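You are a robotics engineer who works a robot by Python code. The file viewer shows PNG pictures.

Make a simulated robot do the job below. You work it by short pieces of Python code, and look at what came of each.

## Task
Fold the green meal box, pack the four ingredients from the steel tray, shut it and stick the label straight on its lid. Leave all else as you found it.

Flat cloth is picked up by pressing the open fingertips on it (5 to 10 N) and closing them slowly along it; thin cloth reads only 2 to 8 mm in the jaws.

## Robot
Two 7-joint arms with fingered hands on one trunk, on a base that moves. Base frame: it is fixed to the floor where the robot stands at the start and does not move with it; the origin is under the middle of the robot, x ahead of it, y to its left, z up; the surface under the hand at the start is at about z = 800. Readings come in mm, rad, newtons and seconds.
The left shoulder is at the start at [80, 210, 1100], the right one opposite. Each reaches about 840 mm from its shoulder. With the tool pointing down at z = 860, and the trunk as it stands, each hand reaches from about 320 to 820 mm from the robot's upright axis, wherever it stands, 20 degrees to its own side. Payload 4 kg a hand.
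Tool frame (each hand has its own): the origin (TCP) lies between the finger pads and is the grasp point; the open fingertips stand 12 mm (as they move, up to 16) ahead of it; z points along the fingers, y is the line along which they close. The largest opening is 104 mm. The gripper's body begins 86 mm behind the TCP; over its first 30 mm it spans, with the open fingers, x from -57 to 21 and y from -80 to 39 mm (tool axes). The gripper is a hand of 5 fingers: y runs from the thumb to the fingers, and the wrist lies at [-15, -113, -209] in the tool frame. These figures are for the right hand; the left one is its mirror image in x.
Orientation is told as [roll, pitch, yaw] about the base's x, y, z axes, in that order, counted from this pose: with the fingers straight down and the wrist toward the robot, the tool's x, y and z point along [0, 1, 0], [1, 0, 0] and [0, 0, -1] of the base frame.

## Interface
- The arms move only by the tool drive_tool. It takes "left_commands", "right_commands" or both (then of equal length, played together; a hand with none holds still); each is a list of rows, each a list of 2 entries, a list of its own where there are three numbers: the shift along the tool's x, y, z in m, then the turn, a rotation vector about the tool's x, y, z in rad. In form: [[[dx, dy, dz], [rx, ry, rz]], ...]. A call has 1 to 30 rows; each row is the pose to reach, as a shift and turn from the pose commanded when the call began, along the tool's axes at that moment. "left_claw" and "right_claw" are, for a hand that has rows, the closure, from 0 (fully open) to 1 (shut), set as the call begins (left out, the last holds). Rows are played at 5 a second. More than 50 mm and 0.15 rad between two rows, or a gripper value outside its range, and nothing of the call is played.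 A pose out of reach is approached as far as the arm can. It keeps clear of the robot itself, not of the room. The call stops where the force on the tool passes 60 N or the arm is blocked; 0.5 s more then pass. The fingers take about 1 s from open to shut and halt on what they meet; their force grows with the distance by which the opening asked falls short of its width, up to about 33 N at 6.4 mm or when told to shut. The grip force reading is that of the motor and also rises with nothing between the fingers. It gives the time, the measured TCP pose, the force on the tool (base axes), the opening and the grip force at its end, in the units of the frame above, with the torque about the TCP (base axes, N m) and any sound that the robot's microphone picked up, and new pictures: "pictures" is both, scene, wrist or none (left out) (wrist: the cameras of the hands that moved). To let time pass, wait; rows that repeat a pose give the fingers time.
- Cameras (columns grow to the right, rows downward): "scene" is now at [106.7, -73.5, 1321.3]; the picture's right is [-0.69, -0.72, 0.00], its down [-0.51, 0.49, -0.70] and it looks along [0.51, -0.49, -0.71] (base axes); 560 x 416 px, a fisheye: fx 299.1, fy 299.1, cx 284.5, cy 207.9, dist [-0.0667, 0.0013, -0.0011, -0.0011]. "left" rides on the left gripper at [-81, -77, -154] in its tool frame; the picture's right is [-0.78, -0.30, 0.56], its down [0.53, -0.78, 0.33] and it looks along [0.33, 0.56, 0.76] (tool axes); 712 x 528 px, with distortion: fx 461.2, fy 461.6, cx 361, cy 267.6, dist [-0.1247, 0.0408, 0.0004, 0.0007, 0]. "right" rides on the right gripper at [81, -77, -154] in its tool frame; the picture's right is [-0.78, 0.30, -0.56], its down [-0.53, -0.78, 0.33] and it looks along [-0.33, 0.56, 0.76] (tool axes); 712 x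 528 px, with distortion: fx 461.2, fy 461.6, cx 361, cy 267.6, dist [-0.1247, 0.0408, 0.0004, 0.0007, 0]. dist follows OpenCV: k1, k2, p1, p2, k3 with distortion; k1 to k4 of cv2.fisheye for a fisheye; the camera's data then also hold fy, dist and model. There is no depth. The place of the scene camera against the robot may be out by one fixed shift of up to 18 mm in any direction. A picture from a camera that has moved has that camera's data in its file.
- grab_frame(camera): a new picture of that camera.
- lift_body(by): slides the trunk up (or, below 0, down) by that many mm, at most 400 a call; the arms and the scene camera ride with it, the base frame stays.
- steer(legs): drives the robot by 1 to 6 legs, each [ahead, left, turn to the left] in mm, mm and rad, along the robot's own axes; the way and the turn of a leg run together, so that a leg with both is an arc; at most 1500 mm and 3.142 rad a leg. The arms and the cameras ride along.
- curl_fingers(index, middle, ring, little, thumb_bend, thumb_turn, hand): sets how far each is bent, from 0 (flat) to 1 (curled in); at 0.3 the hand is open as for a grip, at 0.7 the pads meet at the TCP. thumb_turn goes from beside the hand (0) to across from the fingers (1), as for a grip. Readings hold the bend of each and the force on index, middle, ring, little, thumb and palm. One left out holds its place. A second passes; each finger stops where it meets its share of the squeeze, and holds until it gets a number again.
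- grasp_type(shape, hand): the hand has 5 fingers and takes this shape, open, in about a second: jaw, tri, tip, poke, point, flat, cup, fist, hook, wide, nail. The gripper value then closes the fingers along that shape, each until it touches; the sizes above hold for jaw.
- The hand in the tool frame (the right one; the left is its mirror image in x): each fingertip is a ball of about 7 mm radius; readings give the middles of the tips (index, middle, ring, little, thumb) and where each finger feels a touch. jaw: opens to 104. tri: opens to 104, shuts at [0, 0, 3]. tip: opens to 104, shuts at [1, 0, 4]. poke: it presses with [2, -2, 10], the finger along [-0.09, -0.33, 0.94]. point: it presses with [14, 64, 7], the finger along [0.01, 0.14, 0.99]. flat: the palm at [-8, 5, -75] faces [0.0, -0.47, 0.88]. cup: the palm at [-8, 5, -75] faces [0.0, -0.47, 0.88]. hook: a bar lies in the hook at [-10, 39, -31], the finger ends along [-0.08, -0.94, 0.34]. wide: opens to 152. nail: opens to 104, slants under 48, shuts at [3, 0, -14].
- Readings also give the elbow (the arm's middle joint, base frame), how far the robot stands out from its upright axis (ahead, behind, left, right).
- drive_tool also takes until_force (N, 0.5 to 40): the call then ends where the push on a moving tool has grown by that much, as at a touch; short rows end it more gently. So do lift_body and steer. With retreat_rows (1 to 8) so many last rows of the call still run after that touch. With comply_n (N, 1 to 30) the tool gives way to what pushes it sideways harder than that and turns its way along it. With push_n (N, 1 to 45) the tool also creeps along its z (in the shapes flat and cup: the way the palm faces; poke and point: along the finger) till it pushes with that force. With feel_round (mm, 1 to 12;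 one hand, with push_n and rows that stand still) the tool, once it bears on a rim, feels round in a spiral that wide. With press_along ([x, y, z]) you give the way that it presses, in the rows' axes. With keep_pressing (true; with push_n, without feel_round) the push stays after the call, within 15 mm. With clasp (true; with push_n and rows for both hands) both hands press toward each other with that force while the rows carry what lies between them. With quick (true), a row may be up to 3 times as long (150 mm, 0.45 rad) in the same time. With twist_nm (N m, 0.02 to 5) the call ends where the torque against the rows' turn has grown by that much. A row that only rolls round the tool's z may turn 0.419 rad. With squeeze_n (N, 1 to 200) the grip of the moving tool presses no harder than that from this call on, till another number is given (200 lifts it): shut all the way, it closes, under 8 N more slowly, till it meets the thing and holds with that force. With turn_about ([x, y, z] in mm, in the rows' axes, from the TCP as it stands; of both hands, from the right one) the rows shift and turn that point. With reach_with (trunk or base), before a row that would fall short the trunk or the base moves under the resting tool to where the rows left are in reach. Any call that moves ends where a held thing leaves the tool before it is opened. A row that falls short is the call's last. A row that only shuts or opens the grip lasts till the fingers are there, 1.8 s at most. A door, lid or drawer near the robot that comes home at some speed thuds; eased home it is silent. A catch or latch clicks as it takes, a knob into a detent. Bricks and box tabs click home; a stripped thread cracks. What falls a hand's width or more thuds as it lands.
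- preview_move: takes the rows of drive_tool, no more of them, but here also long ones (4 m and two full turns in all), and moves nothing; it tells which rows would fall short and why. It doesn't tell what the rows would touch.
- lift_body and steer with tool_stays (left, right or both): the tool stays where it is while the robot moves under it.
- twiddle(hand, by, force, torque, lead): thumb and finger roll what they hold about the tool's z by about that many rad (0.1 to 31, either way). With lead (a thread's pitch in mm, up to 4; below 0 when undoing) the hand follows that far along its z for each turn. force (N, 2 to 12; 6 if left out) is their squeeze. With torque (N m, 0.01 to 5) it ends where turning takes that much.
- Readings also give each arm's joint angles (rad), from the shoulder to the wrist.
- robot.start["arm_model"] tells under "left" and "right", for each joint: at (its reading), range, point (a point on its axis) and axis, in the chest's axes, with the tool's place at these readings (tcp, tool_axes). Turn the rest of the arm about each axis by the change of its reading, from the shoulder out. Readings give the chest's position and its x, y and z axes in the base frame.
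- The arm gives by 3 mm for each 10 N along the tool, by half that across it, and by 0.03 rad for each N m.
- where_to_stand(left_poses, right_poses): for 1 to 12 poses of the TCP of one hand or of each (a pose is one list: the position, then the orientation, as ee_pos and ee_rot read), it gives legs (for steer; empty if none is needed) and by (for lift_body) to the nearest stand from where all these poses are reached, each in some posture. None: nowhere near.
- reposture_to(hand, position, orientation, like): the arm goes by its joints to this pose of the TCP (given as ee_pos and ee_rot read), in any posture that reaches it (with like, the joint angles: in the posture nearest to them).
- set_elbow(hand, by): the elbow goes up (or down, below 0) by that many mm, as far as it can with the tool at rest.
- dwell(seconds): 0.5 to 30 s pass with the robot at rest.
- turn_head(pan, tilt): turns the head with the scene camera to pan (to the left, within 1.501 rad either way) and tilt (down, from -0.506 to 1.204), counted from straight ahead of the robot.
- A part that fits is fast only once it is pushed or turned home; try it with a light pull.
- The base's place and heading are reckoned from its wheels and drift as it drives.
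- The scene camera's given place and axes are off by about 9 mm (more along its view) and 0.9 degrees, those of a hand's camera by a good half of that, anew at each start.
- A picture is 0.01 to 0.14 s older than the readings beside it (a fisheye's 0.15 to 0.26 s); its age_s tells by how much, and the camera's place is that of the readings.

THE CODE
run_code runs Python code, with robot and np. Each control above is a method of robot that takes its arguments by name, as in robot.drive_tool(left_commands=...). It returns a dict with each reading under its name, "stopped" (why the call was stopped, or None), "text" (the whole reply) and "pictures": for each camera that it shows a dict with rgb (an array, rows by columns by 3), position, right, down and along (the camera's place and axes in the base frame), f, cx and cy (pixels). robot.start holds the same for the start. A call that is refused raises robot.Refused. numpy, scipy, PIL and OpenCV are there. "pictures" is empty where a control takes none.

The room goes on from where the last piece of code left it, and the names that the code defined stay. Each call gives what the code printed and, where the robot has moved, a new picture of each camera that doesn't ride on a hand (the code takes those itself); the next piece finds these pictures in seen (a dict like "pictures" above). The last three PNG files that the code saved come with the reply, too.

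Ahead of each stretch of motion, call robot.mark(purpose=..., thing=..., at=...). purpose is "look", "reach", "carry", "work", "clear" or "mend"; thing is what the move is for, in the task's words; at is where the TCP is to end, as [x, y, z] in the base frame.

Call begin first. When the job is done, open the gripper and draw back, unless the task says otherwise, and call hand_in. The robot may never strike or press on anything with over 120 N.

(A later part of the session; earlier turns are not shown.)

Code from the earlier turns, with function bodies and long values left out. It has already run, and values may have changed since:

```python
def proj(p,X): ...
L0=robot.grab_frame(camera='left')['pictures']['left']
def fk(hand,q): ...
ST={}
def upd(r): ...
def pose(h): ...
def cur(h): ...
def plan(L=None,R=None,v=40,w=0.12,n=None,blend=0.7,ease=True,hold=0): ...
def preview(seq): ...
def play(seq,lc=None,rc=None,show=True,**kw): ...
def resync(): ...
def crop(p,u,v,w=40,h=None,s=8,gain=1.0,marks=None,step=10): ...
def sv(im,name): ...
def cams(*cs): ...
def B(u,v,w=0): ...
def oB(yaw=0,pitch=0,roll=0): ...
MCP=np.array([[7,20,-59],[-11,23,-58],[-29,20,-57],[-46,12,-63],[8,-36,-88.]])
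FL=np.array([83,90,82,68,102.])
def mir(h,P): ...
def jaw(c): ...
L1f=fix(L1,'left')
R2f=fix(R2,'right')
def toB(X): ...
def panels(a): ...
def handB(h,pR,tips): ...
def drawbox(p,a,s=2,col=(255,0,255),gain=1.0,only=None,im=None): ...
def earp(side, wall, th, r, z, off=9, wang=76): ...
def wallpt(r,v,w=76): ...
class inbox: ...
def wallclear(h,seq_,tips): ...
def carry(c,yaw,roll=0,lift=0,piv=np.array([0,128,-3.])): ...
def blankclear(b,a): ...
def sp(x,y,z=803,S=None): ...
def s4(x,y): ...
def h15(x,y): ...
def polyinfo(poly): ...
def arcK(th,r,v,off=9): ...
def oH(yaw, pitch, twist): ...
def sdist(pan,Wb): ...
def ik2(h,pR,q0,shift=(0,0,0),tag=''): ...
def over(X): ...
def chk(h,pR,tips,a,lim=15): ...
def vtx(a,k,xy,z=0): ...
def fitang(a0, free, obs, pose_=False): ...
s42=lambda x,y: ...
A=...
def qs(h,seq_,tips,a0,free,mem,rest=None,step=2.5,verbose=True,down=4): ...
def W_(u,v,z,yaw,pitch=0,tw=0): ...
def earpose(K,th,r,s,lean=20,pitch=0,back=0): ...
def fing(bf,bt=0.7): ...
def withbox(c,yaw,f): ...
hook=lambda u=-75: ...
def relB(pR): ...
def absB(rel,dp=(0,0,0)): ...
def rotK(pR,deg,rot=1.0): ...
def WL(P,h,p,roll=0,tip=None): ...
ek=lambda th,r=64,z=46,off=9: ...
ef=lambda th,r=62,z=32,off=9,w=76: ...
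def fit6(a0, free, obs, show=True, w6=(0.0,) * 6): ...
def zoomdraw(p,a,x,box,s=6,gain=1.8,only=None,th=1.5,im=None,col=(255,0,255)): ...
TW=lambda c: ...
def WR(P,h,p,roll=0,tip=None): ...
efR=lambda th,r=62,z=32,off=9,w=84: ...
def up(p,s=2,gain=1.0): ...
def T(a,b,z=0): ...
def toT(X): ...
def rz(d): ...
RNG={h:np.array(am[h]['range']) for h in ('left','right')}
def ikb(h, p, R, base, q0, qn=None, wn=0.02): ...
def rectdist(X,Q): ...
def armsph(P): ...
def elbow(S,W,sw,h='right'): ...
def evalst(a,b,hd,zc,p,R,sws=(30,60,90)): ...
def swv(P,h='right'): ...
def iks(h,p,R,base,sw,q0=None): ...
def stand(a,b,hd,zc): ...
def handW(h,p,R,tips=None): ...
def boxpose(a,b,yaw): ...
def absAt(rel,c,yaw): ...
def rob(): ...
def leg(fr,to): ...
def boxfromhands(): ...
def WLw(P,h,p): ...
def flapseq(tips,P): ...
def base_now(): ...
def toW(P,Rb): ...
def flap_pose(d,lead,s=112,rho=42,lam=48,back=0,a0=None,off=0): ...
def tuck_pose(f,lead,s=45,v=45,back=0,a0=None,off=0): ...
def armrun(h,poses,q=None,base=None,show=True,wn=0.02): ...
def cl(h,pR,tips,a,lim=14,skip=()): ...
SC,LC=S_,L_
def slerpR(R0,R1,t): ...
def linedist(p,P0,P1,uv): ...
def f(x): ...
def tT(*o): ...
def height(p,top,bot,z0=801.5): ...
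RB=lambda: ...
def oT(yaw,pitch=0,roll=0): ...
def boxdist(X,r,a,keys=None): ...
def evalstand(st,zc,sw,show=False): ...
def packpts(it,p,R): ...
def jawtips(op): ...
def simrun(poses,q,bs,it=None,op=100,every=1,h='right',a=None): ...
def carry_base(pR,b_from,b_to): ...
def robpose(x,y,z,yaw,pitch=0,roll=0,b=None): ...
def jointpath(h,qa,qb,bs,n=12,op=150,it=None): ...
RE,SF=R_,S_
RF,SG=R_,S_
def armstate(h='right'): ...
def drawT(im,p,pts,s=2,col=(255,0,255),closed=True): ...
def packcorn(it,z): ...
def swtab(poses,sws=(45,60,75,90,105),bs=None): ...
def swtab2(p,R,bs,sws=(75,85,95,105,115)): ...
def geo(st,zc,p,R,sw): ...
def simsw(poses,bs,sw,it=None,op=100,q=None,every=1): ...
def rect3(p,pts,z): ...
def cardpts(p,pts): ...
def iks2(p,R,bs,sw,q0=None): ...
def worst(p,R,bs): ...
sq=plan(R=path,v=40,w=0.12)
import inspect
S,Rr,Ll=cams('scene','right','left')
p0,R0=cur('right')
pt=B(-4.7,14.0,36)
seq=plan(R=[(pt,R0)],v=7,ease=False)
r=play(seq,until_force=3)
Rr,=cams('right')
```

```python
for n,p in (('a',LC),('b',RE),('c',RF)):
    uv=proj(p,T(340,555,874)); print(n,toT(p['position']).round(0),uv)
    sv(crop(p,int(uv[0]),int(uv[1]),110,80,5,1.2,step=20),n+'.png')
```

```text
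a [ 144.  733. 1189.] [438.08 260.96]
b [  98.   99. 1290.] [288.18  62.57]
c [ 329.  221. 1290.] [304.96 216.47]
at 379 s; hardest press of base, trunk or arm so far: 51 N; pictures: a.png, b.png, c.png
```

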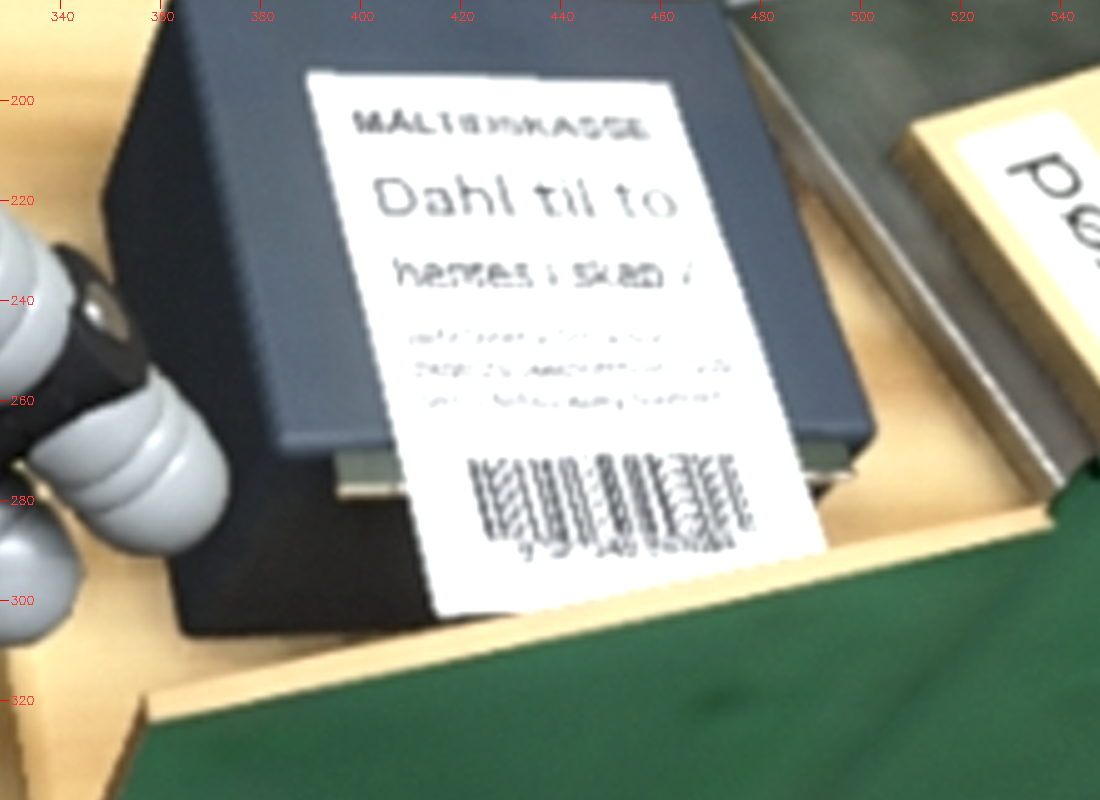

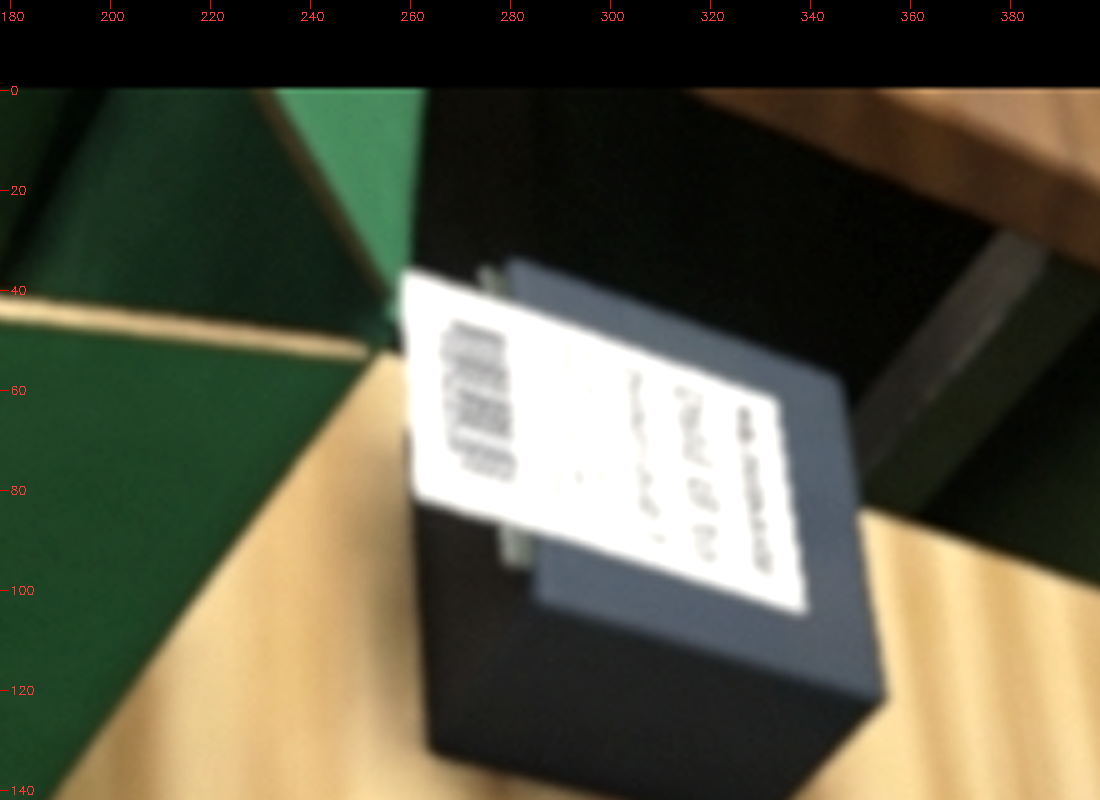

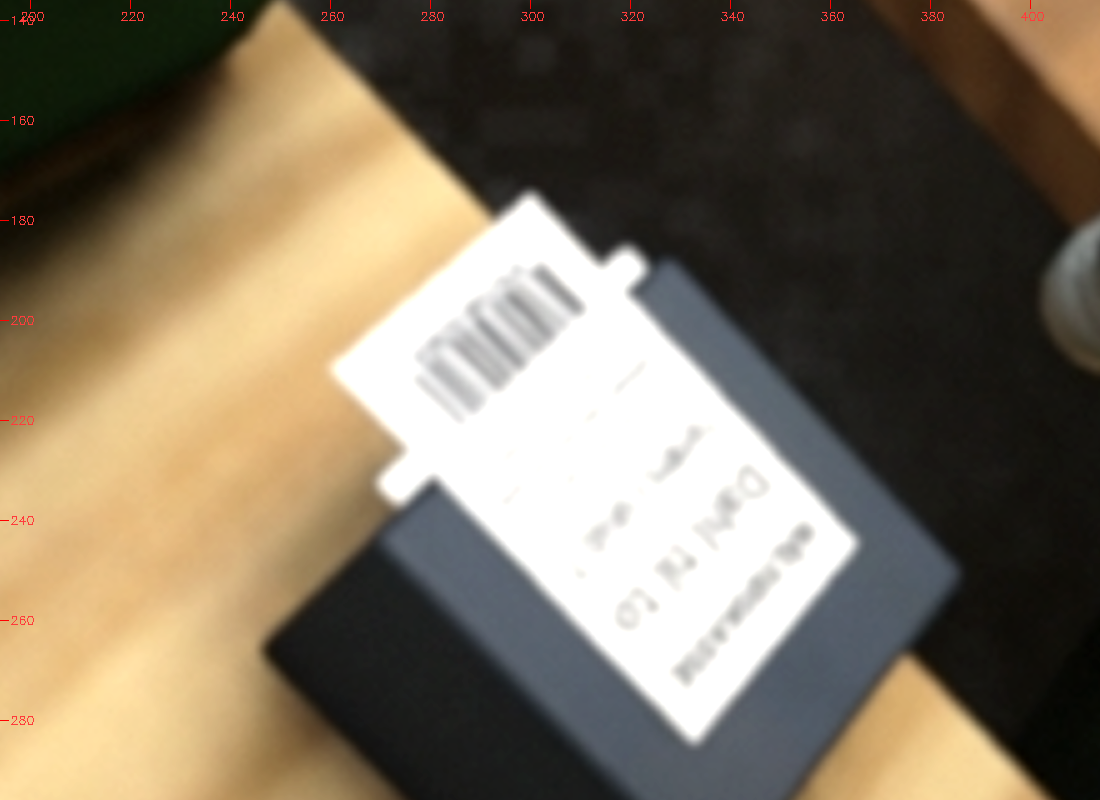

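```python
cc=T(105,10,935); nrm=rz(-13.6)@np.array([-0.87,0,0.5])
res=[]
for k,v in list(globals().items()):
    if isinstance(v,dict) and 'rgb' in v and 'position' in v:
        try:
            uv=proj(v,cc); d=np.array(v['position'])-cc; D=np.linalg.norm(d)
            if 0<uv[0]<v['rgb'].shape[1] and 0<uv[1]<v['rgb'].shape[0] and (cc-np.array(v['position']))@np.array(v['along'])>0:
                res.append((round(v['f']/D*max(0.05,(d@nrm/D))**0.5,2),k,uv.round(0),round(D)))
        except Exception as e: pass
for r_ in sorted(res,key=lambda x:-x[0])[:15]: print(r_)
import os; print([f for f in os.listdir('.') if f.endswith('.png')])
```

```text
(np.float64(1.54), 'L0', array([319., 298.]), 254)
(np.float64(1.13), 'R2f', array([290., 264.]), 365)
(np.float64(1.03), 'L1f', array([442., 350.]), 370)
(np.float64(0.51), 'P_left0', array([410., 246.]), 583)
(np.float64(0.49), 'S0', array([ 99., 245.]), 594)
(np.float64(0.45), 'P_right0', array([ 19., 375.]), 645)
(np.float64(0.41), 'SG', array([470., 303.]), 642)
(np.float64(0.38), 'S1', array([ 59., 405.]), 748)
(np.float64(0.37), 'Sprev', array([453., 312.]), 699)
(np.float64(0.33), 'SA', array([396., 142.]), 805)
(np.float64(0.32), 'SB', array([439., 177.]), 774)
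(np.float64(0.32), 'SC', array([439., 177.]), 775)
(np.float64(0.32), 'SD', array([439., 177.]), 774)
(np.float64(0.32), 'SE', array([438., 176.]), 775)
(np.float64(0.32), 'SF', array([439., 176.]), 774)
['r.png', 'a.png', 'c.png', 's.png', 'scene.png', 'l.png', 'left.png', 'b.png', 'right.png']
at 379 s; hardest press of base, trunk or arm so far: 51 N; pictures: none, as the robot has not moved
```

```python
sv(up(L0,2),'a.png'); sv(up(R2f,2),'b.png'); sv(up(L1f,2),'c.png')
```

```text
at 379 s; hardest press of base, trunk or arm so far: 51 N; pictures: a.png, b.png, c.png
```

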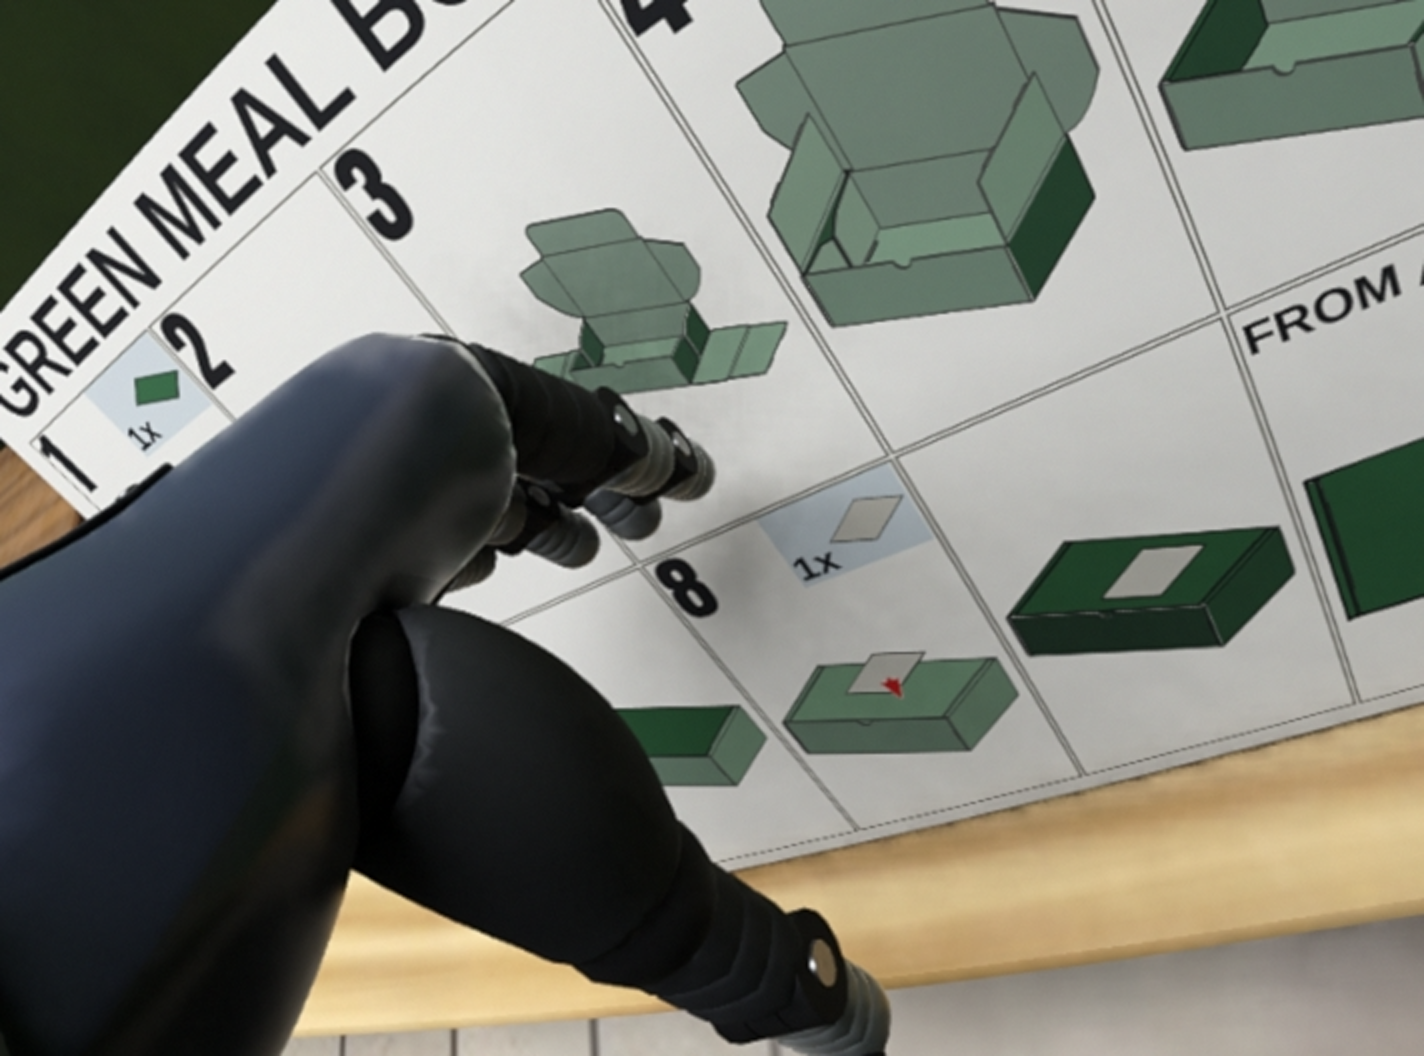

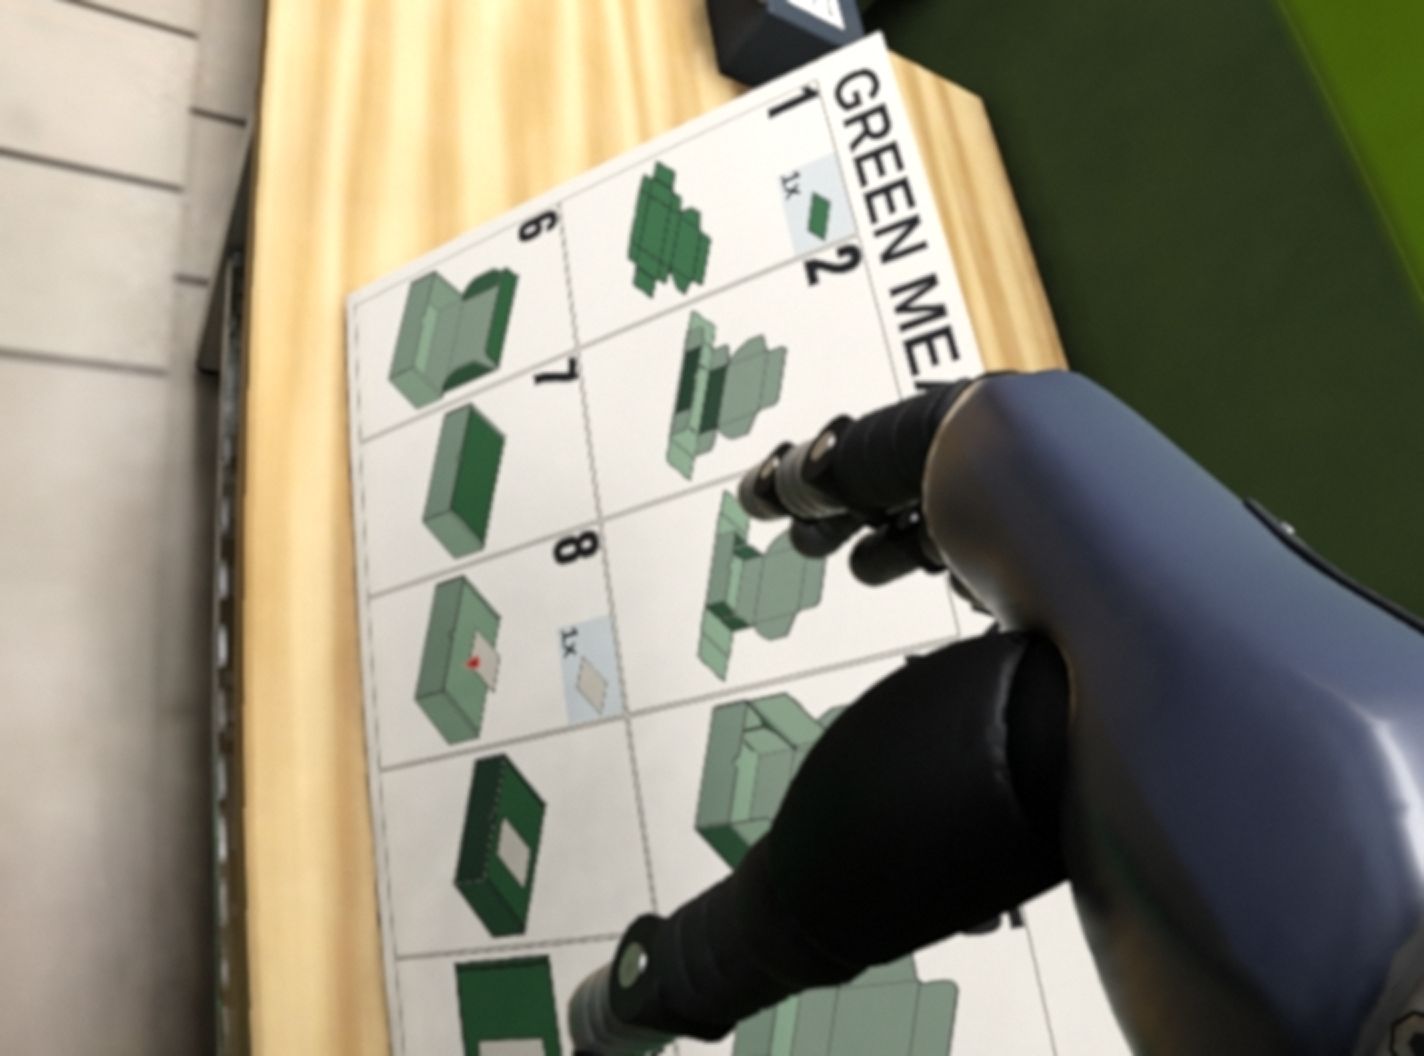

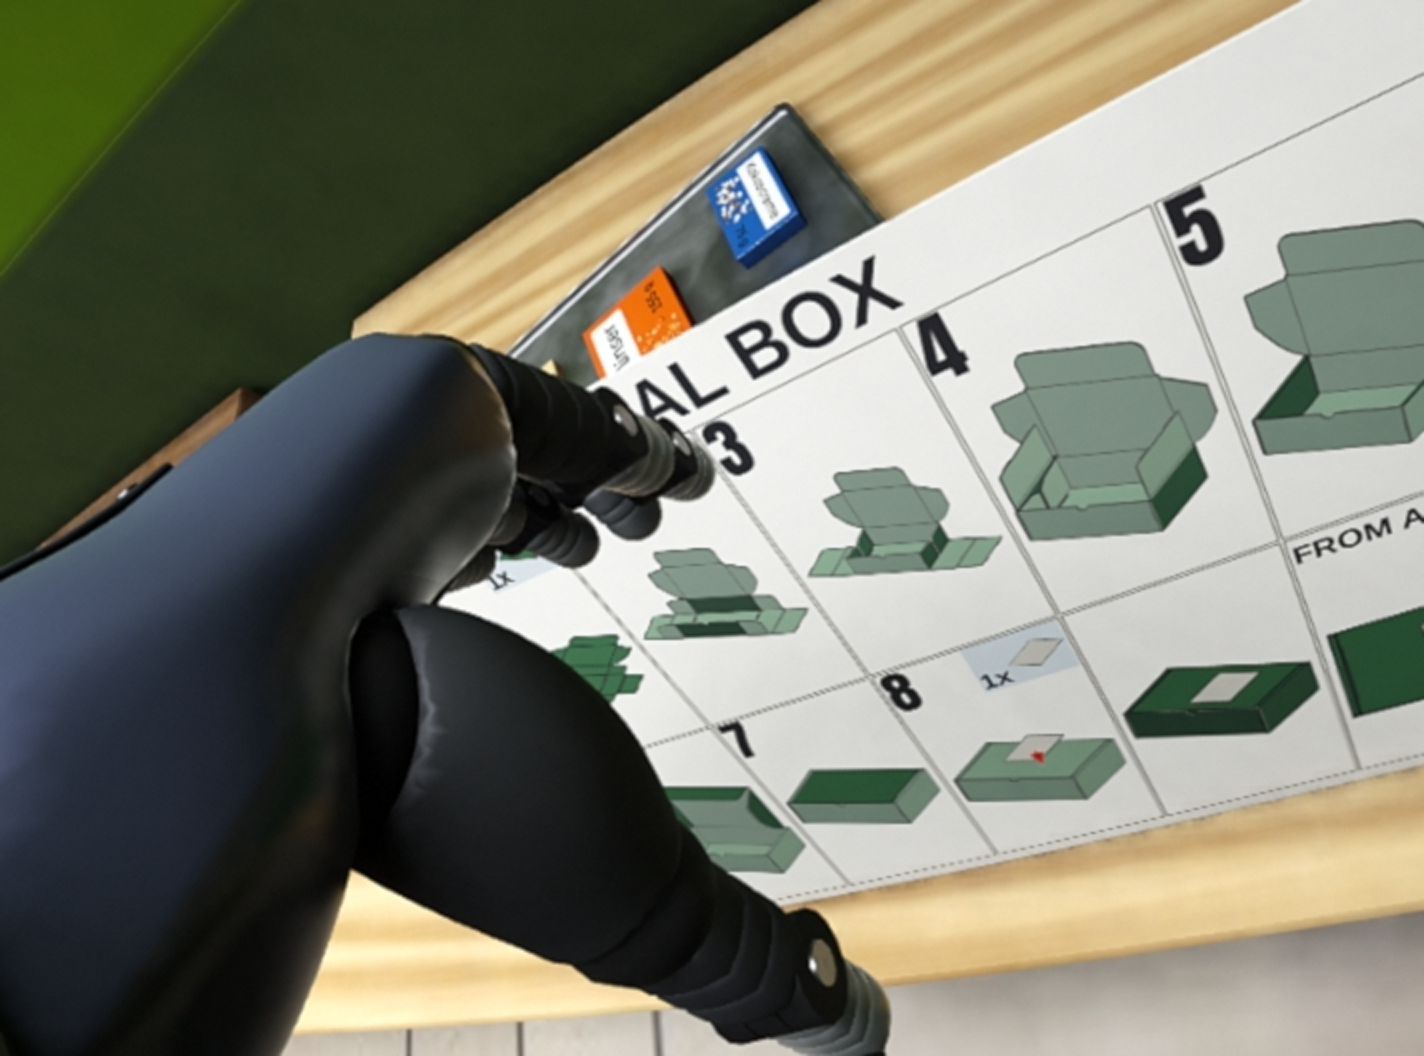

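```python
resync()
p0,R0=cur('right')
wp=[(B(-5,15,62),oB(0)),(B(-8,15,100),oB(0)),(B(-22,15,140),oB(0))]
seq=plan(R=wp,v=25)
s=[(p0,R0)]*4+seq['right']
simrun(s,np.array(ST['right_joint angles']),base_now(),op=100,a=A)
preview({'right':s})
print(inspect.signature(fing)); 
for c in (0.29,0.33,0.36): print(c,np.round(TW(c),1).tolist())
print(MCP,FL)
```

```text
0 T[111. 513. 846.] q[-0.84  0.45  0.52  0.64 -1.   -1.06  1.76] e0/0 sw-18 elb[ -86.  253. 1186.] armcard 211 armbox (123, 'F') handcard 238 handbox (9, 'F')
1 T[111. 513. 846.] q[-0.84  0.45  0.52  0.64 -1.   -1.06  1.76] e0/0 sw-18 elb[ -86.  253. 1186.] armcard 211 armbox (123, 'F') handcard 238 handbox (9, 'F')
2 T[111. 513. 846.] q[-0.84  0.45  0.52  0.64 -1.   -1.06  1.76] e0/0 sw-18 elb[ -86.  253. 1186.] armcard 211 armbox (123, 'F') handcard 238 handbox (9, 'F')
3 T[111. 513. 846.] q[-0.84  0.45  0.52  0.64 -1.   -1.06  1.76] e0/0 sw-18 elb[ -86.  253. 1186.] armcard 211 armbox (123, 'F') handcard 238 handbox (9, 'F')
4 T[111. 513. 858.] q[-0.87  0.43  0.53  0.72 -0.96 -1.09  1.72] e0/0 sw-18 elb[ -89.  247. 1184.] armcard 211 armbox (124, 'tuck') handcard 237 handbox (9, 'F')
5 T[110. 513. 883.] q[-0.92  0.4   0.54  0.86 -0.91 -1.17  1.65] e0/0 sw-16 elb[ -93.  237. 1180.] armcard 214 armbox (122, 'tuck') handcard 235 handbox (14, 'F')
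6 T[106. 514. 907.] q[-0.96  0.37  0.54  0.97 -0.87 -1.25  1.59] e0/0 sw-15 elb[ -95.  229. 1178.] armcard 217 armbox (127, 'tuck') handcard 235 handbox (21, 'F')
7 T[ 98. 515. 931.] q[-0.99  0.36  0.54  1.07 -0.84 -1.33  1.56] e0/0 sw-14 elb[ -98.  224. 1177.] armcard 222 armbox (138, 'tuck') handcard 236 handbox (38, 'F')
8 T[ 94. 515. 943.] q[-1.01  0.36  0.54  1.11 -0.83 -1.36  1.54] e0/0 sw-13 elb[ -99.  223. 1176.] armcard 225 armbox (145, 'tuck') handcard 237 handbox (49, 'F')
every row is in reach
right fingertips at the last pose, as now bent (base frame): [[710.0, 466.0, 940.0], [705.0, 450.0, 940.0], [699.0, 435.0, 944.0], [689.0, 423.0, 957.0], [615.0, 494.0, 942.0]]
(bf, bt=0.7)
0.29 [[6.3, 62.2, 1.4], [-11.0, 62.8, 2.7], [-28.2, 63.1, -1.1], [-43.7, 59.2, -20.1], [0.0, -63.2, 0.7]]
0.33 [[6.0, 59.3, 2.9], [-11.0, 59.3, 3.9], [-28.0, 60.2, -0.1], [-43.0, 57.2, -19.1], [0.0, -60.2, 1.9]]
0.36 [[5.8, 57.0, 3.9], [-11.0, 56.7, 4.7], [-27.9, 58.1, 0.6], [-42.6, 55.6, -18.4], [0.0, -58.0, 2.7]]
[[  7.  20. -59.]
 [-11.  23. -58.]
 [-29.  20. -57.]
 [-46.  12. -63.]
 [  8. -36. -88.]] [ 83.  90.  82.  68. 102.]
at 379 s; hardest press of base, trunk or arm so far: 51 N; pictures: scene
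```

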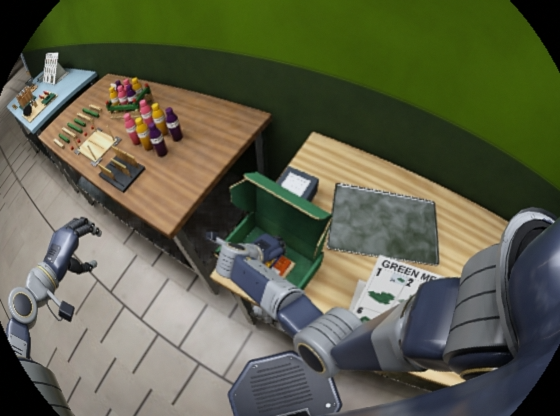

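```python
robot.mark(purpose='clear',thing='coconut pack and curry',at=[float(x) for x in B(-22,15,140)])
s=[(p0,R0)]*3+seq['right']
r=play({'right':s},rc=0.32)
S,Rr=cams('scene','right'); RG=Rr
sv(up(Rr,2,1.3),'b.png')
uv=proj(Rr,B(86,120,85)); print(uv); sv(crop(Rr,int(uv[0]),int(uv[1]),50,40,10,1.6),'c.png')
```

```text
t 382.3 stopped None
  right p [662.7 477.9 942.9] rpy° [ -0.2   0.  -19.4] F [-0.5, -0.1, -0.1] T [0.01, 0.03, 0.01] open 104.0 ff [0.1, 0.1, 0.0, 0.1, 0.0, 0.0] elb [406.9, 236.1, 1177.8]
  | right joints allow a turn about the tool's z of: [1.396, -3.665]
  | hardest press of base, trunk or arm so far: 51 N
[216.96 119.02]
at 382 s; hardest press of base, trunk or arm so far: 51 N; pictures: scene, b.png, c.png
```

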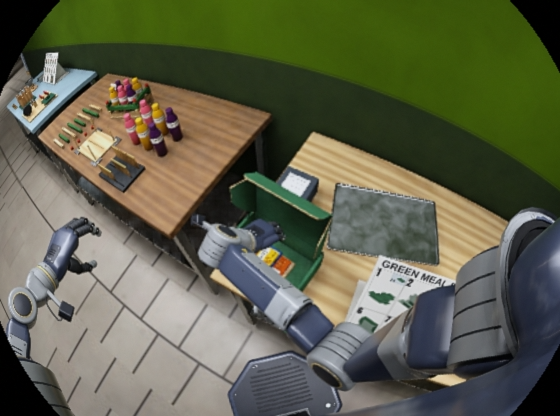

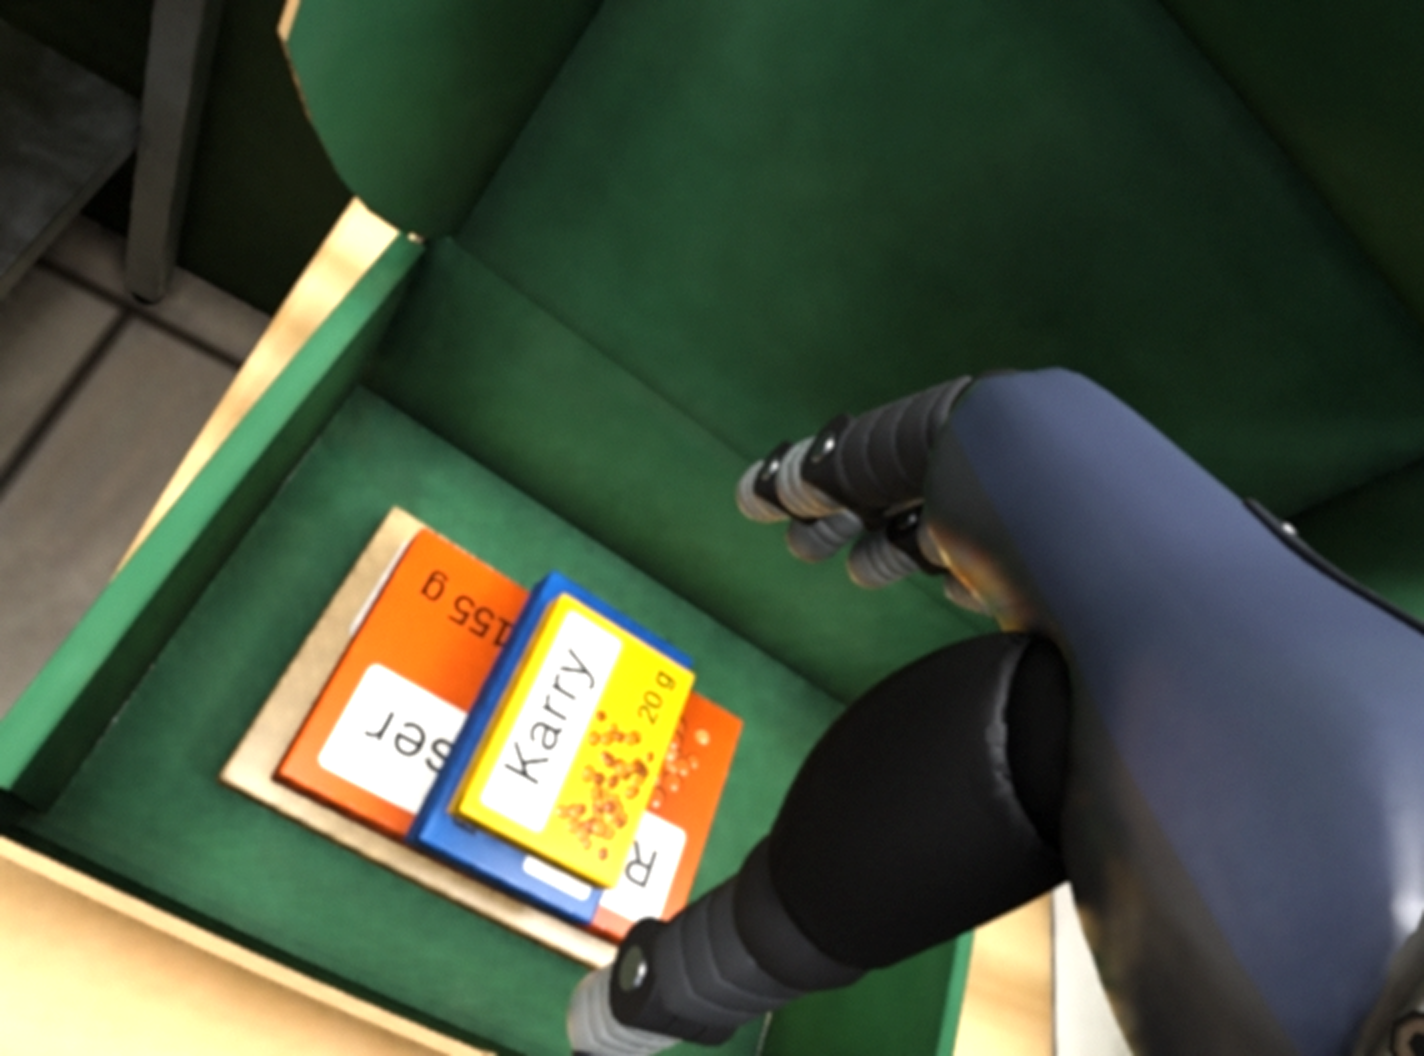

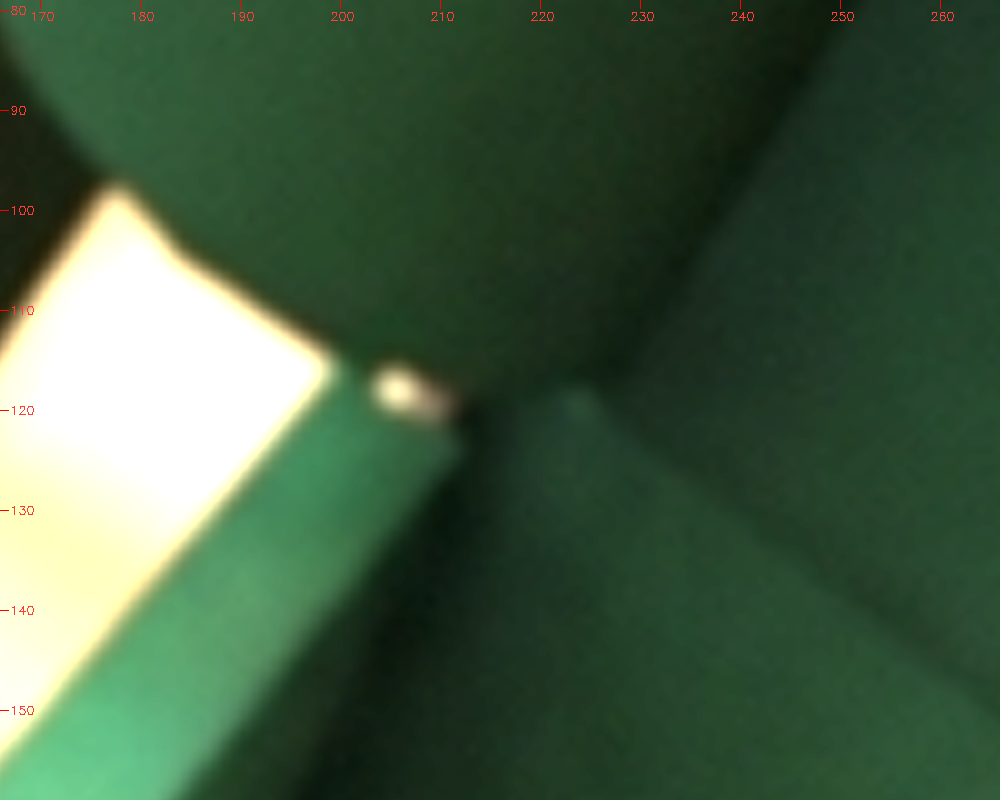

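```python
def lidframe(th,K=90.):
    H=np.array([86.5+83*np.cos(np.radians(K)),0,-1.5+83*np.sin(np.radians(K))])
    d=lambda x:np.array([-np.sin(np.radians(x)),0,np.cos(np.radians(x))])
    return H,d
def clamp(th,phi,pitch,rt=42,v=20,yaw=0,op=50,K=90.,h='right'):
    # thumb ball on the tuck's outer face
    H,d=lidframe(th,K); C=H+168.5*d(th)
    tb=C+rt*d(th+phi)+9*d(th+phi-90); tb[1]=v
    R=oB(yaw,pitch); c=1-op/104; tips=jaw(c)
    p=B(*tb)-R@mir(h,tips[4][None])[0]
    F=toB(p+mir(h,tips[:4])@R.T)-C
    rl=-(F@d(th)); gap=F@d(th-90)-8.5
    return (p,R),rl.round(0),gap.round(1)
def astate(th,phi,dL=90,dR=90,K=90.,F=86.):
    a=dict(A); a.update(K=K,lid=th+90-K,tuck=phi,dL=dL,dR=dR,F=F); return a
for th,phi,pit in[(-6,58,-25),(-3,75,-25),(3,88,-22),(15,95,-14),(30,100,-3),(45,105,9),(58,109,20),(64,109,25),(70,108,28)]:
    for op in (50,):
        pR,rl,gap=clamp(th,phi,pit,op=op)
        print(th,phi,pit,toB(pR[0]).round(0),rl,gap,cl('right',pR,jaw(1-op/104),astate(th,phi),12))
print(RNG)
```

```text
-6 58 -25 [108.  20. 270.] [ -8.  -7. -11. -25.] [21.8 21.6 23.9 28.5] {'tuck': (0.0, 'T1.0')}
-3 75 -25 [ 89.  20. 260.] [  6.   6.   3. -12.] [13.2 13.  15.4 20.8] {'tuck': (0.0, 'T1.0')}
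3 88 -22 [ 67.  20. 248.] [18. 18. 15.  1.] [ 8.3  8.1 10.7 16.8] {'lid': (8.1, 'M1.0'), 'tuck': (0.0, 'T1.0')}
15 95 -14 [ 33.  20. 233.] [27. 28. 24. 11.] [ 5.2  5.   7.8 14.9] {'lid': (5.0, 'M1.0'), 'tuck': (0.0, 'T1.0')}
30 100 -3 [ -3.  20. 208.] [35. 35. 32. 19.] [ 2.5  2.3  5.3 13.3] {'lid': (2.3, 'M1.0'), 'tuck': (0.0, 'T1.0')}
45 105 9 [-29.  20. 176.] [41. 42. 39. 26.] [ 0.6  0.3  3.5 12.2] {'lid': (0.3, 'M1.0'), 'tuck': (-0.0, 'T1.0')}
58 109 20 [-44.  20. 146.] [46. 46. 44. 31.] [-0.5 -0.8  2.4 11.6] {'lid': (-0.8, 'M1.0'), 'tuck': (0.0, 'T1.0')}
64 109 25 [-50.  20. 131.] [47. 47. 45. 33.] [-1.3 -1.6  1.7 11.1] {'lid': (-1.6, 'M1.0'), 'tuck': (0.0, 'T1.0')}
70 108 28 [-54.  20. 115.] [49. 49. 47. 35.] [-3.6 -3.9 -0.5  9.5] {'F': (10.0, 'T1.0'), 'lid': (-3.9, 'M1.0'), 'tuck': (0.0, 'T1.0')}
{'left': array([[-1.87,  1.87],
       [-1.15,  2.16],
       [-2.57,  2.57],
       [ 0.03,  2.57],
       [-2.86,  2.86],
       [-2.01,  2.01],
       [-3.  ,  3.  ]]), 'right': array([[-1.87,  1.87],
       [-1.15,  1.78],
       [-2.57,  2.57],
       [ 0.03,  2.57],
       [-2.86,  2.86],
       [-2.01,  2.01],
       [-3.  ,  3.  ]])}
at 382 s; hardest press of base, trunk or arm so far: 51 N; pictures: none, as the robot has not moved
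```

```python
def lhold(pitch,u=40,v=126,z=92,c=0.66,yaw=-90,roll=0):
    R=oB(yaw,pitch,roll); t=mir('left',TW(c)); m=(t[0]+t[1])/2
    return (B(u,v,z)-R@m,R)
def flapang(pR,c,th=-6.5,K=85.5,dR=85):
    Wb,lab=handB('left',pR,TW(c))
    for d in np.arange(59,125,0.5):
        a=astate(th,58,dL=d,K=K); dd=sdist(panels(a)['dL'],Wb)
        if dd.min()>0 and (d>59 or True):
            # make sure that the hand is on the outer side
            ok=all(sdist(panels(astate(th,58,dL=d2,K=K))['dL'],Wb).min()>0 for d2 in np.arange(d,125,3))
            if ok: return d,lab[dd.argmin()],Wb[dd.argmin(),:3].round(0)
for c in (0.66,0.45):
  for u in (30,40):
    for pit in (55,45,35,25,20,15,10):
        pR=lhold(pit,u=u,c=c); print(c,u,pit,flapang(pR,c),flapang(pR,c,8,90),cl('left',pR,TW(c),astate(-6.5,58,K=85.5),6,skip=('dL','eKL','eFL')))
```

```text
0.66 30 55 (np.float64(79.5), 'R0.9', array([ 54., 133., 110.])) (np.float64(85.0), 'M0.9', array([ 38., 130., 106.])) {'oL': (0.3, 'M1.0'), 'tL': (0.2, 'M1.0'), 'iL': (2.0, 'M1.0')}
0.66 30 45 (np.float64(84.0), 'R0.9', array([ 54., 130., 111.])) (np.float64(88.5), 'M0.9', array([ 38., 127., 107.])) {'oL': (0.5, 'M1.0'), 'tL': (0.4, 'M1.0'), 'iL': (2.1, 'M1.0')}
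0.66 30 35 (np.float64(89.0), 'R0.9', array([ 54., 127., 111.])) (np.float64(92.0), 'M0.8', array([ 38., 125., 113.])) {'oL': (0.6, 'M1.0'), 'tL': (0.5, 'M1.0'), 'iL': (2.3, 'I1.0')}
0.66 30 25 (np.float64(94.0), 'R0.8', array([ 54., 123., 117.])) (np.float64(97.5), 'M0.7', array([ 38., 121., 118.])) {'oL': (0.8, 'M1.0'), 'tL': (0.7, 'M1.0'), 'iL': (2.1, 'I1.0')}
0.66 30 20 (np.float64(97.0), 'R0.7', array([ 54., 121., 122.])) (np.float64(102.0), 'R0.7', array([ 54., 121., 122.])) {'oL': (0.8, 'M1.0'), 'tL': (0.8, 'M1.0'), 'iL': (2.0, 'I1.0')}
0.66 30 15 (np.float64(100.5), 'R0.7', array([ 54., 118., 122.])) (np.float64(108.0), 'R0.6', array([ 55., 119., 126.])) {'oL': (0.9, 'M1.0'), 'tL': (0.9, 'M1.0'), 'iL': (1.9, 'I1.0')}
0.66 30 10 (np.float64(104.5), 'R0.6', array([ 55., 116., 126.])) (np.float64(114.5), 'R0.6', array([ 55., 116., 126.])) {'oL': (1.0, 'M1.0'), 'tL': (1.0, 'M1.0'), 'iL': (1.8, 'I1.0')}
0.66 40 55 (np.float64(83.0), 'R1.0', array([ 64., 128.,  97.])) (np.float64(86.5), 'M0.9', array([ 48., 128.,  99.])) {'oL': (0.3, 'M1.0'), 'tL': (0.2, 'M1.0'), 'iL': (2.0, 'M1.0')}
0.66 40 45 (np.float64(85.0), 'R1.0', array([ 64., 128.,  97.])) (np.float64(88.5), 'M0.9', array([ 48., 127.,  99.])) {'oL': (0.5, 'M1.0'), 'tL': (0.4, 'M1.0'), 'iL': (2.1, 'M1.0')}
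0.66 40 35 (np.float64(90.5), 'M0.7', array([ 48., 126., 119.])) (np.float64(92.5), 'M0.8', array([ 48., 125., 113.])) {'oL': (0.6, 'M1.0'), 'tL': (0.5, 'M1.0'), 'iL': (2.3, 'I1.0')}
0.66 40 25 (np.float64(96.0), 'M0.7', array([ 48., 121., 118.])) (np.float64(100.0), 'R0.8', array([ 64., 123., 117.])) {'oL': (0.8, 'M1.0'), 'tL': (0.7, 'M1.0'), 'iL': (2.1, 'I1.0')}
0.66 40 20 (np.float64(99.5), 'R0.7', array([ 64., 121., 122.])) (np.float64(109.5), 'R0.7', array([ 64., 121., 122.])) {'oL': (0.8, 'M1.0'), 'tL': (0.8, 'M1.0'), 'iL': (2.0, 'I1.0')}
0.66 40 15 (np.float64(104.0), 'R0.7', array([ 64., 118., 122.])) (np.float64(121.0), 'R0.6', array([ 65., 119., 126.])) {'oL': (0.9, 'M1.0'), 'tL': (0.9, 'M1.0'), 'iL': (1.9, 'I1.0')}
0.66 40 10 (np.float64(108.5), 'R0.6', array([ 65., 116., 126.])) None {'oL': (1.0, 'M1.0'), 'tL': (1.0, 'M1.0'), 'iL': (1.8, 'I1.0')}
0.45 30 55 (np.float64(73.5), 'R0.9', array([ 55., 132., 102.])) (np.float64(85.0), 'R1.0', array([ 55., 128.,  96.])) {'oL': (0.6, 'M1.0'), 'tL': (0.4, 'M1.0'), 'iL': (1.8, 'M1.0')}
0.45 30 45 (np.float64(78.5), 'R0.9', array([ 55., 131., 103.])) (np.float64(86.0), 'R1.0', array([ 55., 128.,  96.])) {'oL': (0.6, 'M1.0'), 'tL': (0.5, 'M1.0'), 'iL': (1.9, 'M1.0')}
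0.45 30 35 (np.float64(82.5), 'R0.9', array([ 55., 129., 103.])) (np.float64(87.5), 'R1.0', array([ 55., 127.,  97.])) {'oL': (0.7, 'M1.0'), 'tL': (0.5, 'M1.0'), 'iL': (2.0, 'M1.0')}
0.45 30 25 (np.float64(87.0), 'R0.9', array([ 55., 128., 110.])) (np.float64(90.0), 'M0.9', array([ 38., 126., 107.])) {'oL': (0.7, 'M1.0'), 'tL': (0.6, 'M1.0'), 'iL': (2.1, 'M1.0')}
0.45 30 20 (np.float64(89.5), 'R0.9', array([ 55., 126., 110.])) (np.float64(91.5), 'M0.8', array([ 38., 125., 113.])) {'oL': (0.8, 'M1.0'), 'tL': (0.6, 'M1.0'), 'iL': (2.2, 'M1.0')}
0.45 30 15 (np.float64(91.5), 'R0.9', array([ 55., 125., 110.])) (np.float64(94.0), 'M0.8', array([ 38., 123., 113.])) {'oL': (0.8, 'M1.0'), 'tL': (0.7, 'M1.0'), 'iL': (2.2, 'M1.0')}
0.45 30 10 (np.float64(94.0), 'R0.8', array([ 55., 123., 116.])) (np.float64(97.0), 'M0.7', array([ 38., 121., 119.])) {'oL': (0.8, 'M1.0'), 'tL': (0.7, 'M1.0'), 'iL': (2.2, 'I1.0')}
0.45 40 55 (np.float64(83.0), 'R1.0', array([ 65., 128.,  96.])) (np.float64(87.0), 'M1.0', array([ 48., 126.,  91.])) {'oL': (0.6, 'M1.0'), 'tL': (0.4, 'M1.0'), 'iL': (1.8, 'M1.0')}
0.45 40 45 (np.float64(85.0), 'R1.0', array([ 65., 128.,  96.])) (np.float64(87.0), 'M1.0', array([ 48., 126.,  91.])) {'oL': (0.6, 'M1.0'), 'tL': (0.5, 'M1.0'), 'iL': (1.9, 'M1.0')}
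0.45 40 35 (np.float64(86.5), 'R1.0', array([ 65., 127.,  97.])) (np.float64(88.0), 'M0.9', array([ 48., 127.,  99.])) {'oL': (0.7, 'M1.0'), 'tL': (0.5, 'M1.0'), 'iL': (2.0, 'M1.0')}
0.45 40 25 (np.float64(88.0), 'R1.0', array([ 65., 126.,  97.])) (np.float64(90.0), 'M0.9', array([ 48., 126., 107.])) {'oL': (0.7, 'M1.0'), 'tL': (0.6, 'M1.0'), 'iL': (2.1, 'M1.0')}
0.45 40 20 (np.float64(90.5), 'M0.7', array([ 48., 126., 119.])) (np.float64(92.0), 'M0.8', array([ 48., 125., 113.])) {'oL': (0.8, 'M1.0'), 'tL': (0.6, 'M1.0'), 'iL': (2.2, 'M1.0')}
0.45 40 15 (np.float64(93.5), 'M0.7', array([ 48., 123., 119.])) (np.float64(95.5), 'M0.8', array([ 48., 123., 113.])) {'oL': (0.8, 'M1.0'), 'tL': (0.7, 'M1.0'), 'iL': (2.2, 'M1.0')}
0.45 40 10 (np.float64(96.0), 'M0.7', array([ 48., 121., 119.])) (np.float64(99.5), 'R0.8', array([ 65., 123., 116.])) {'oL': (0.8, 'M1.0'), 'tL': (0.7, 'M1.0'), 'iL': (2.2, 'I1.0')}
at 382 s; hardest press of base, trunk or arm so far: 51 N; pictures: none, as the robot has not moved
```

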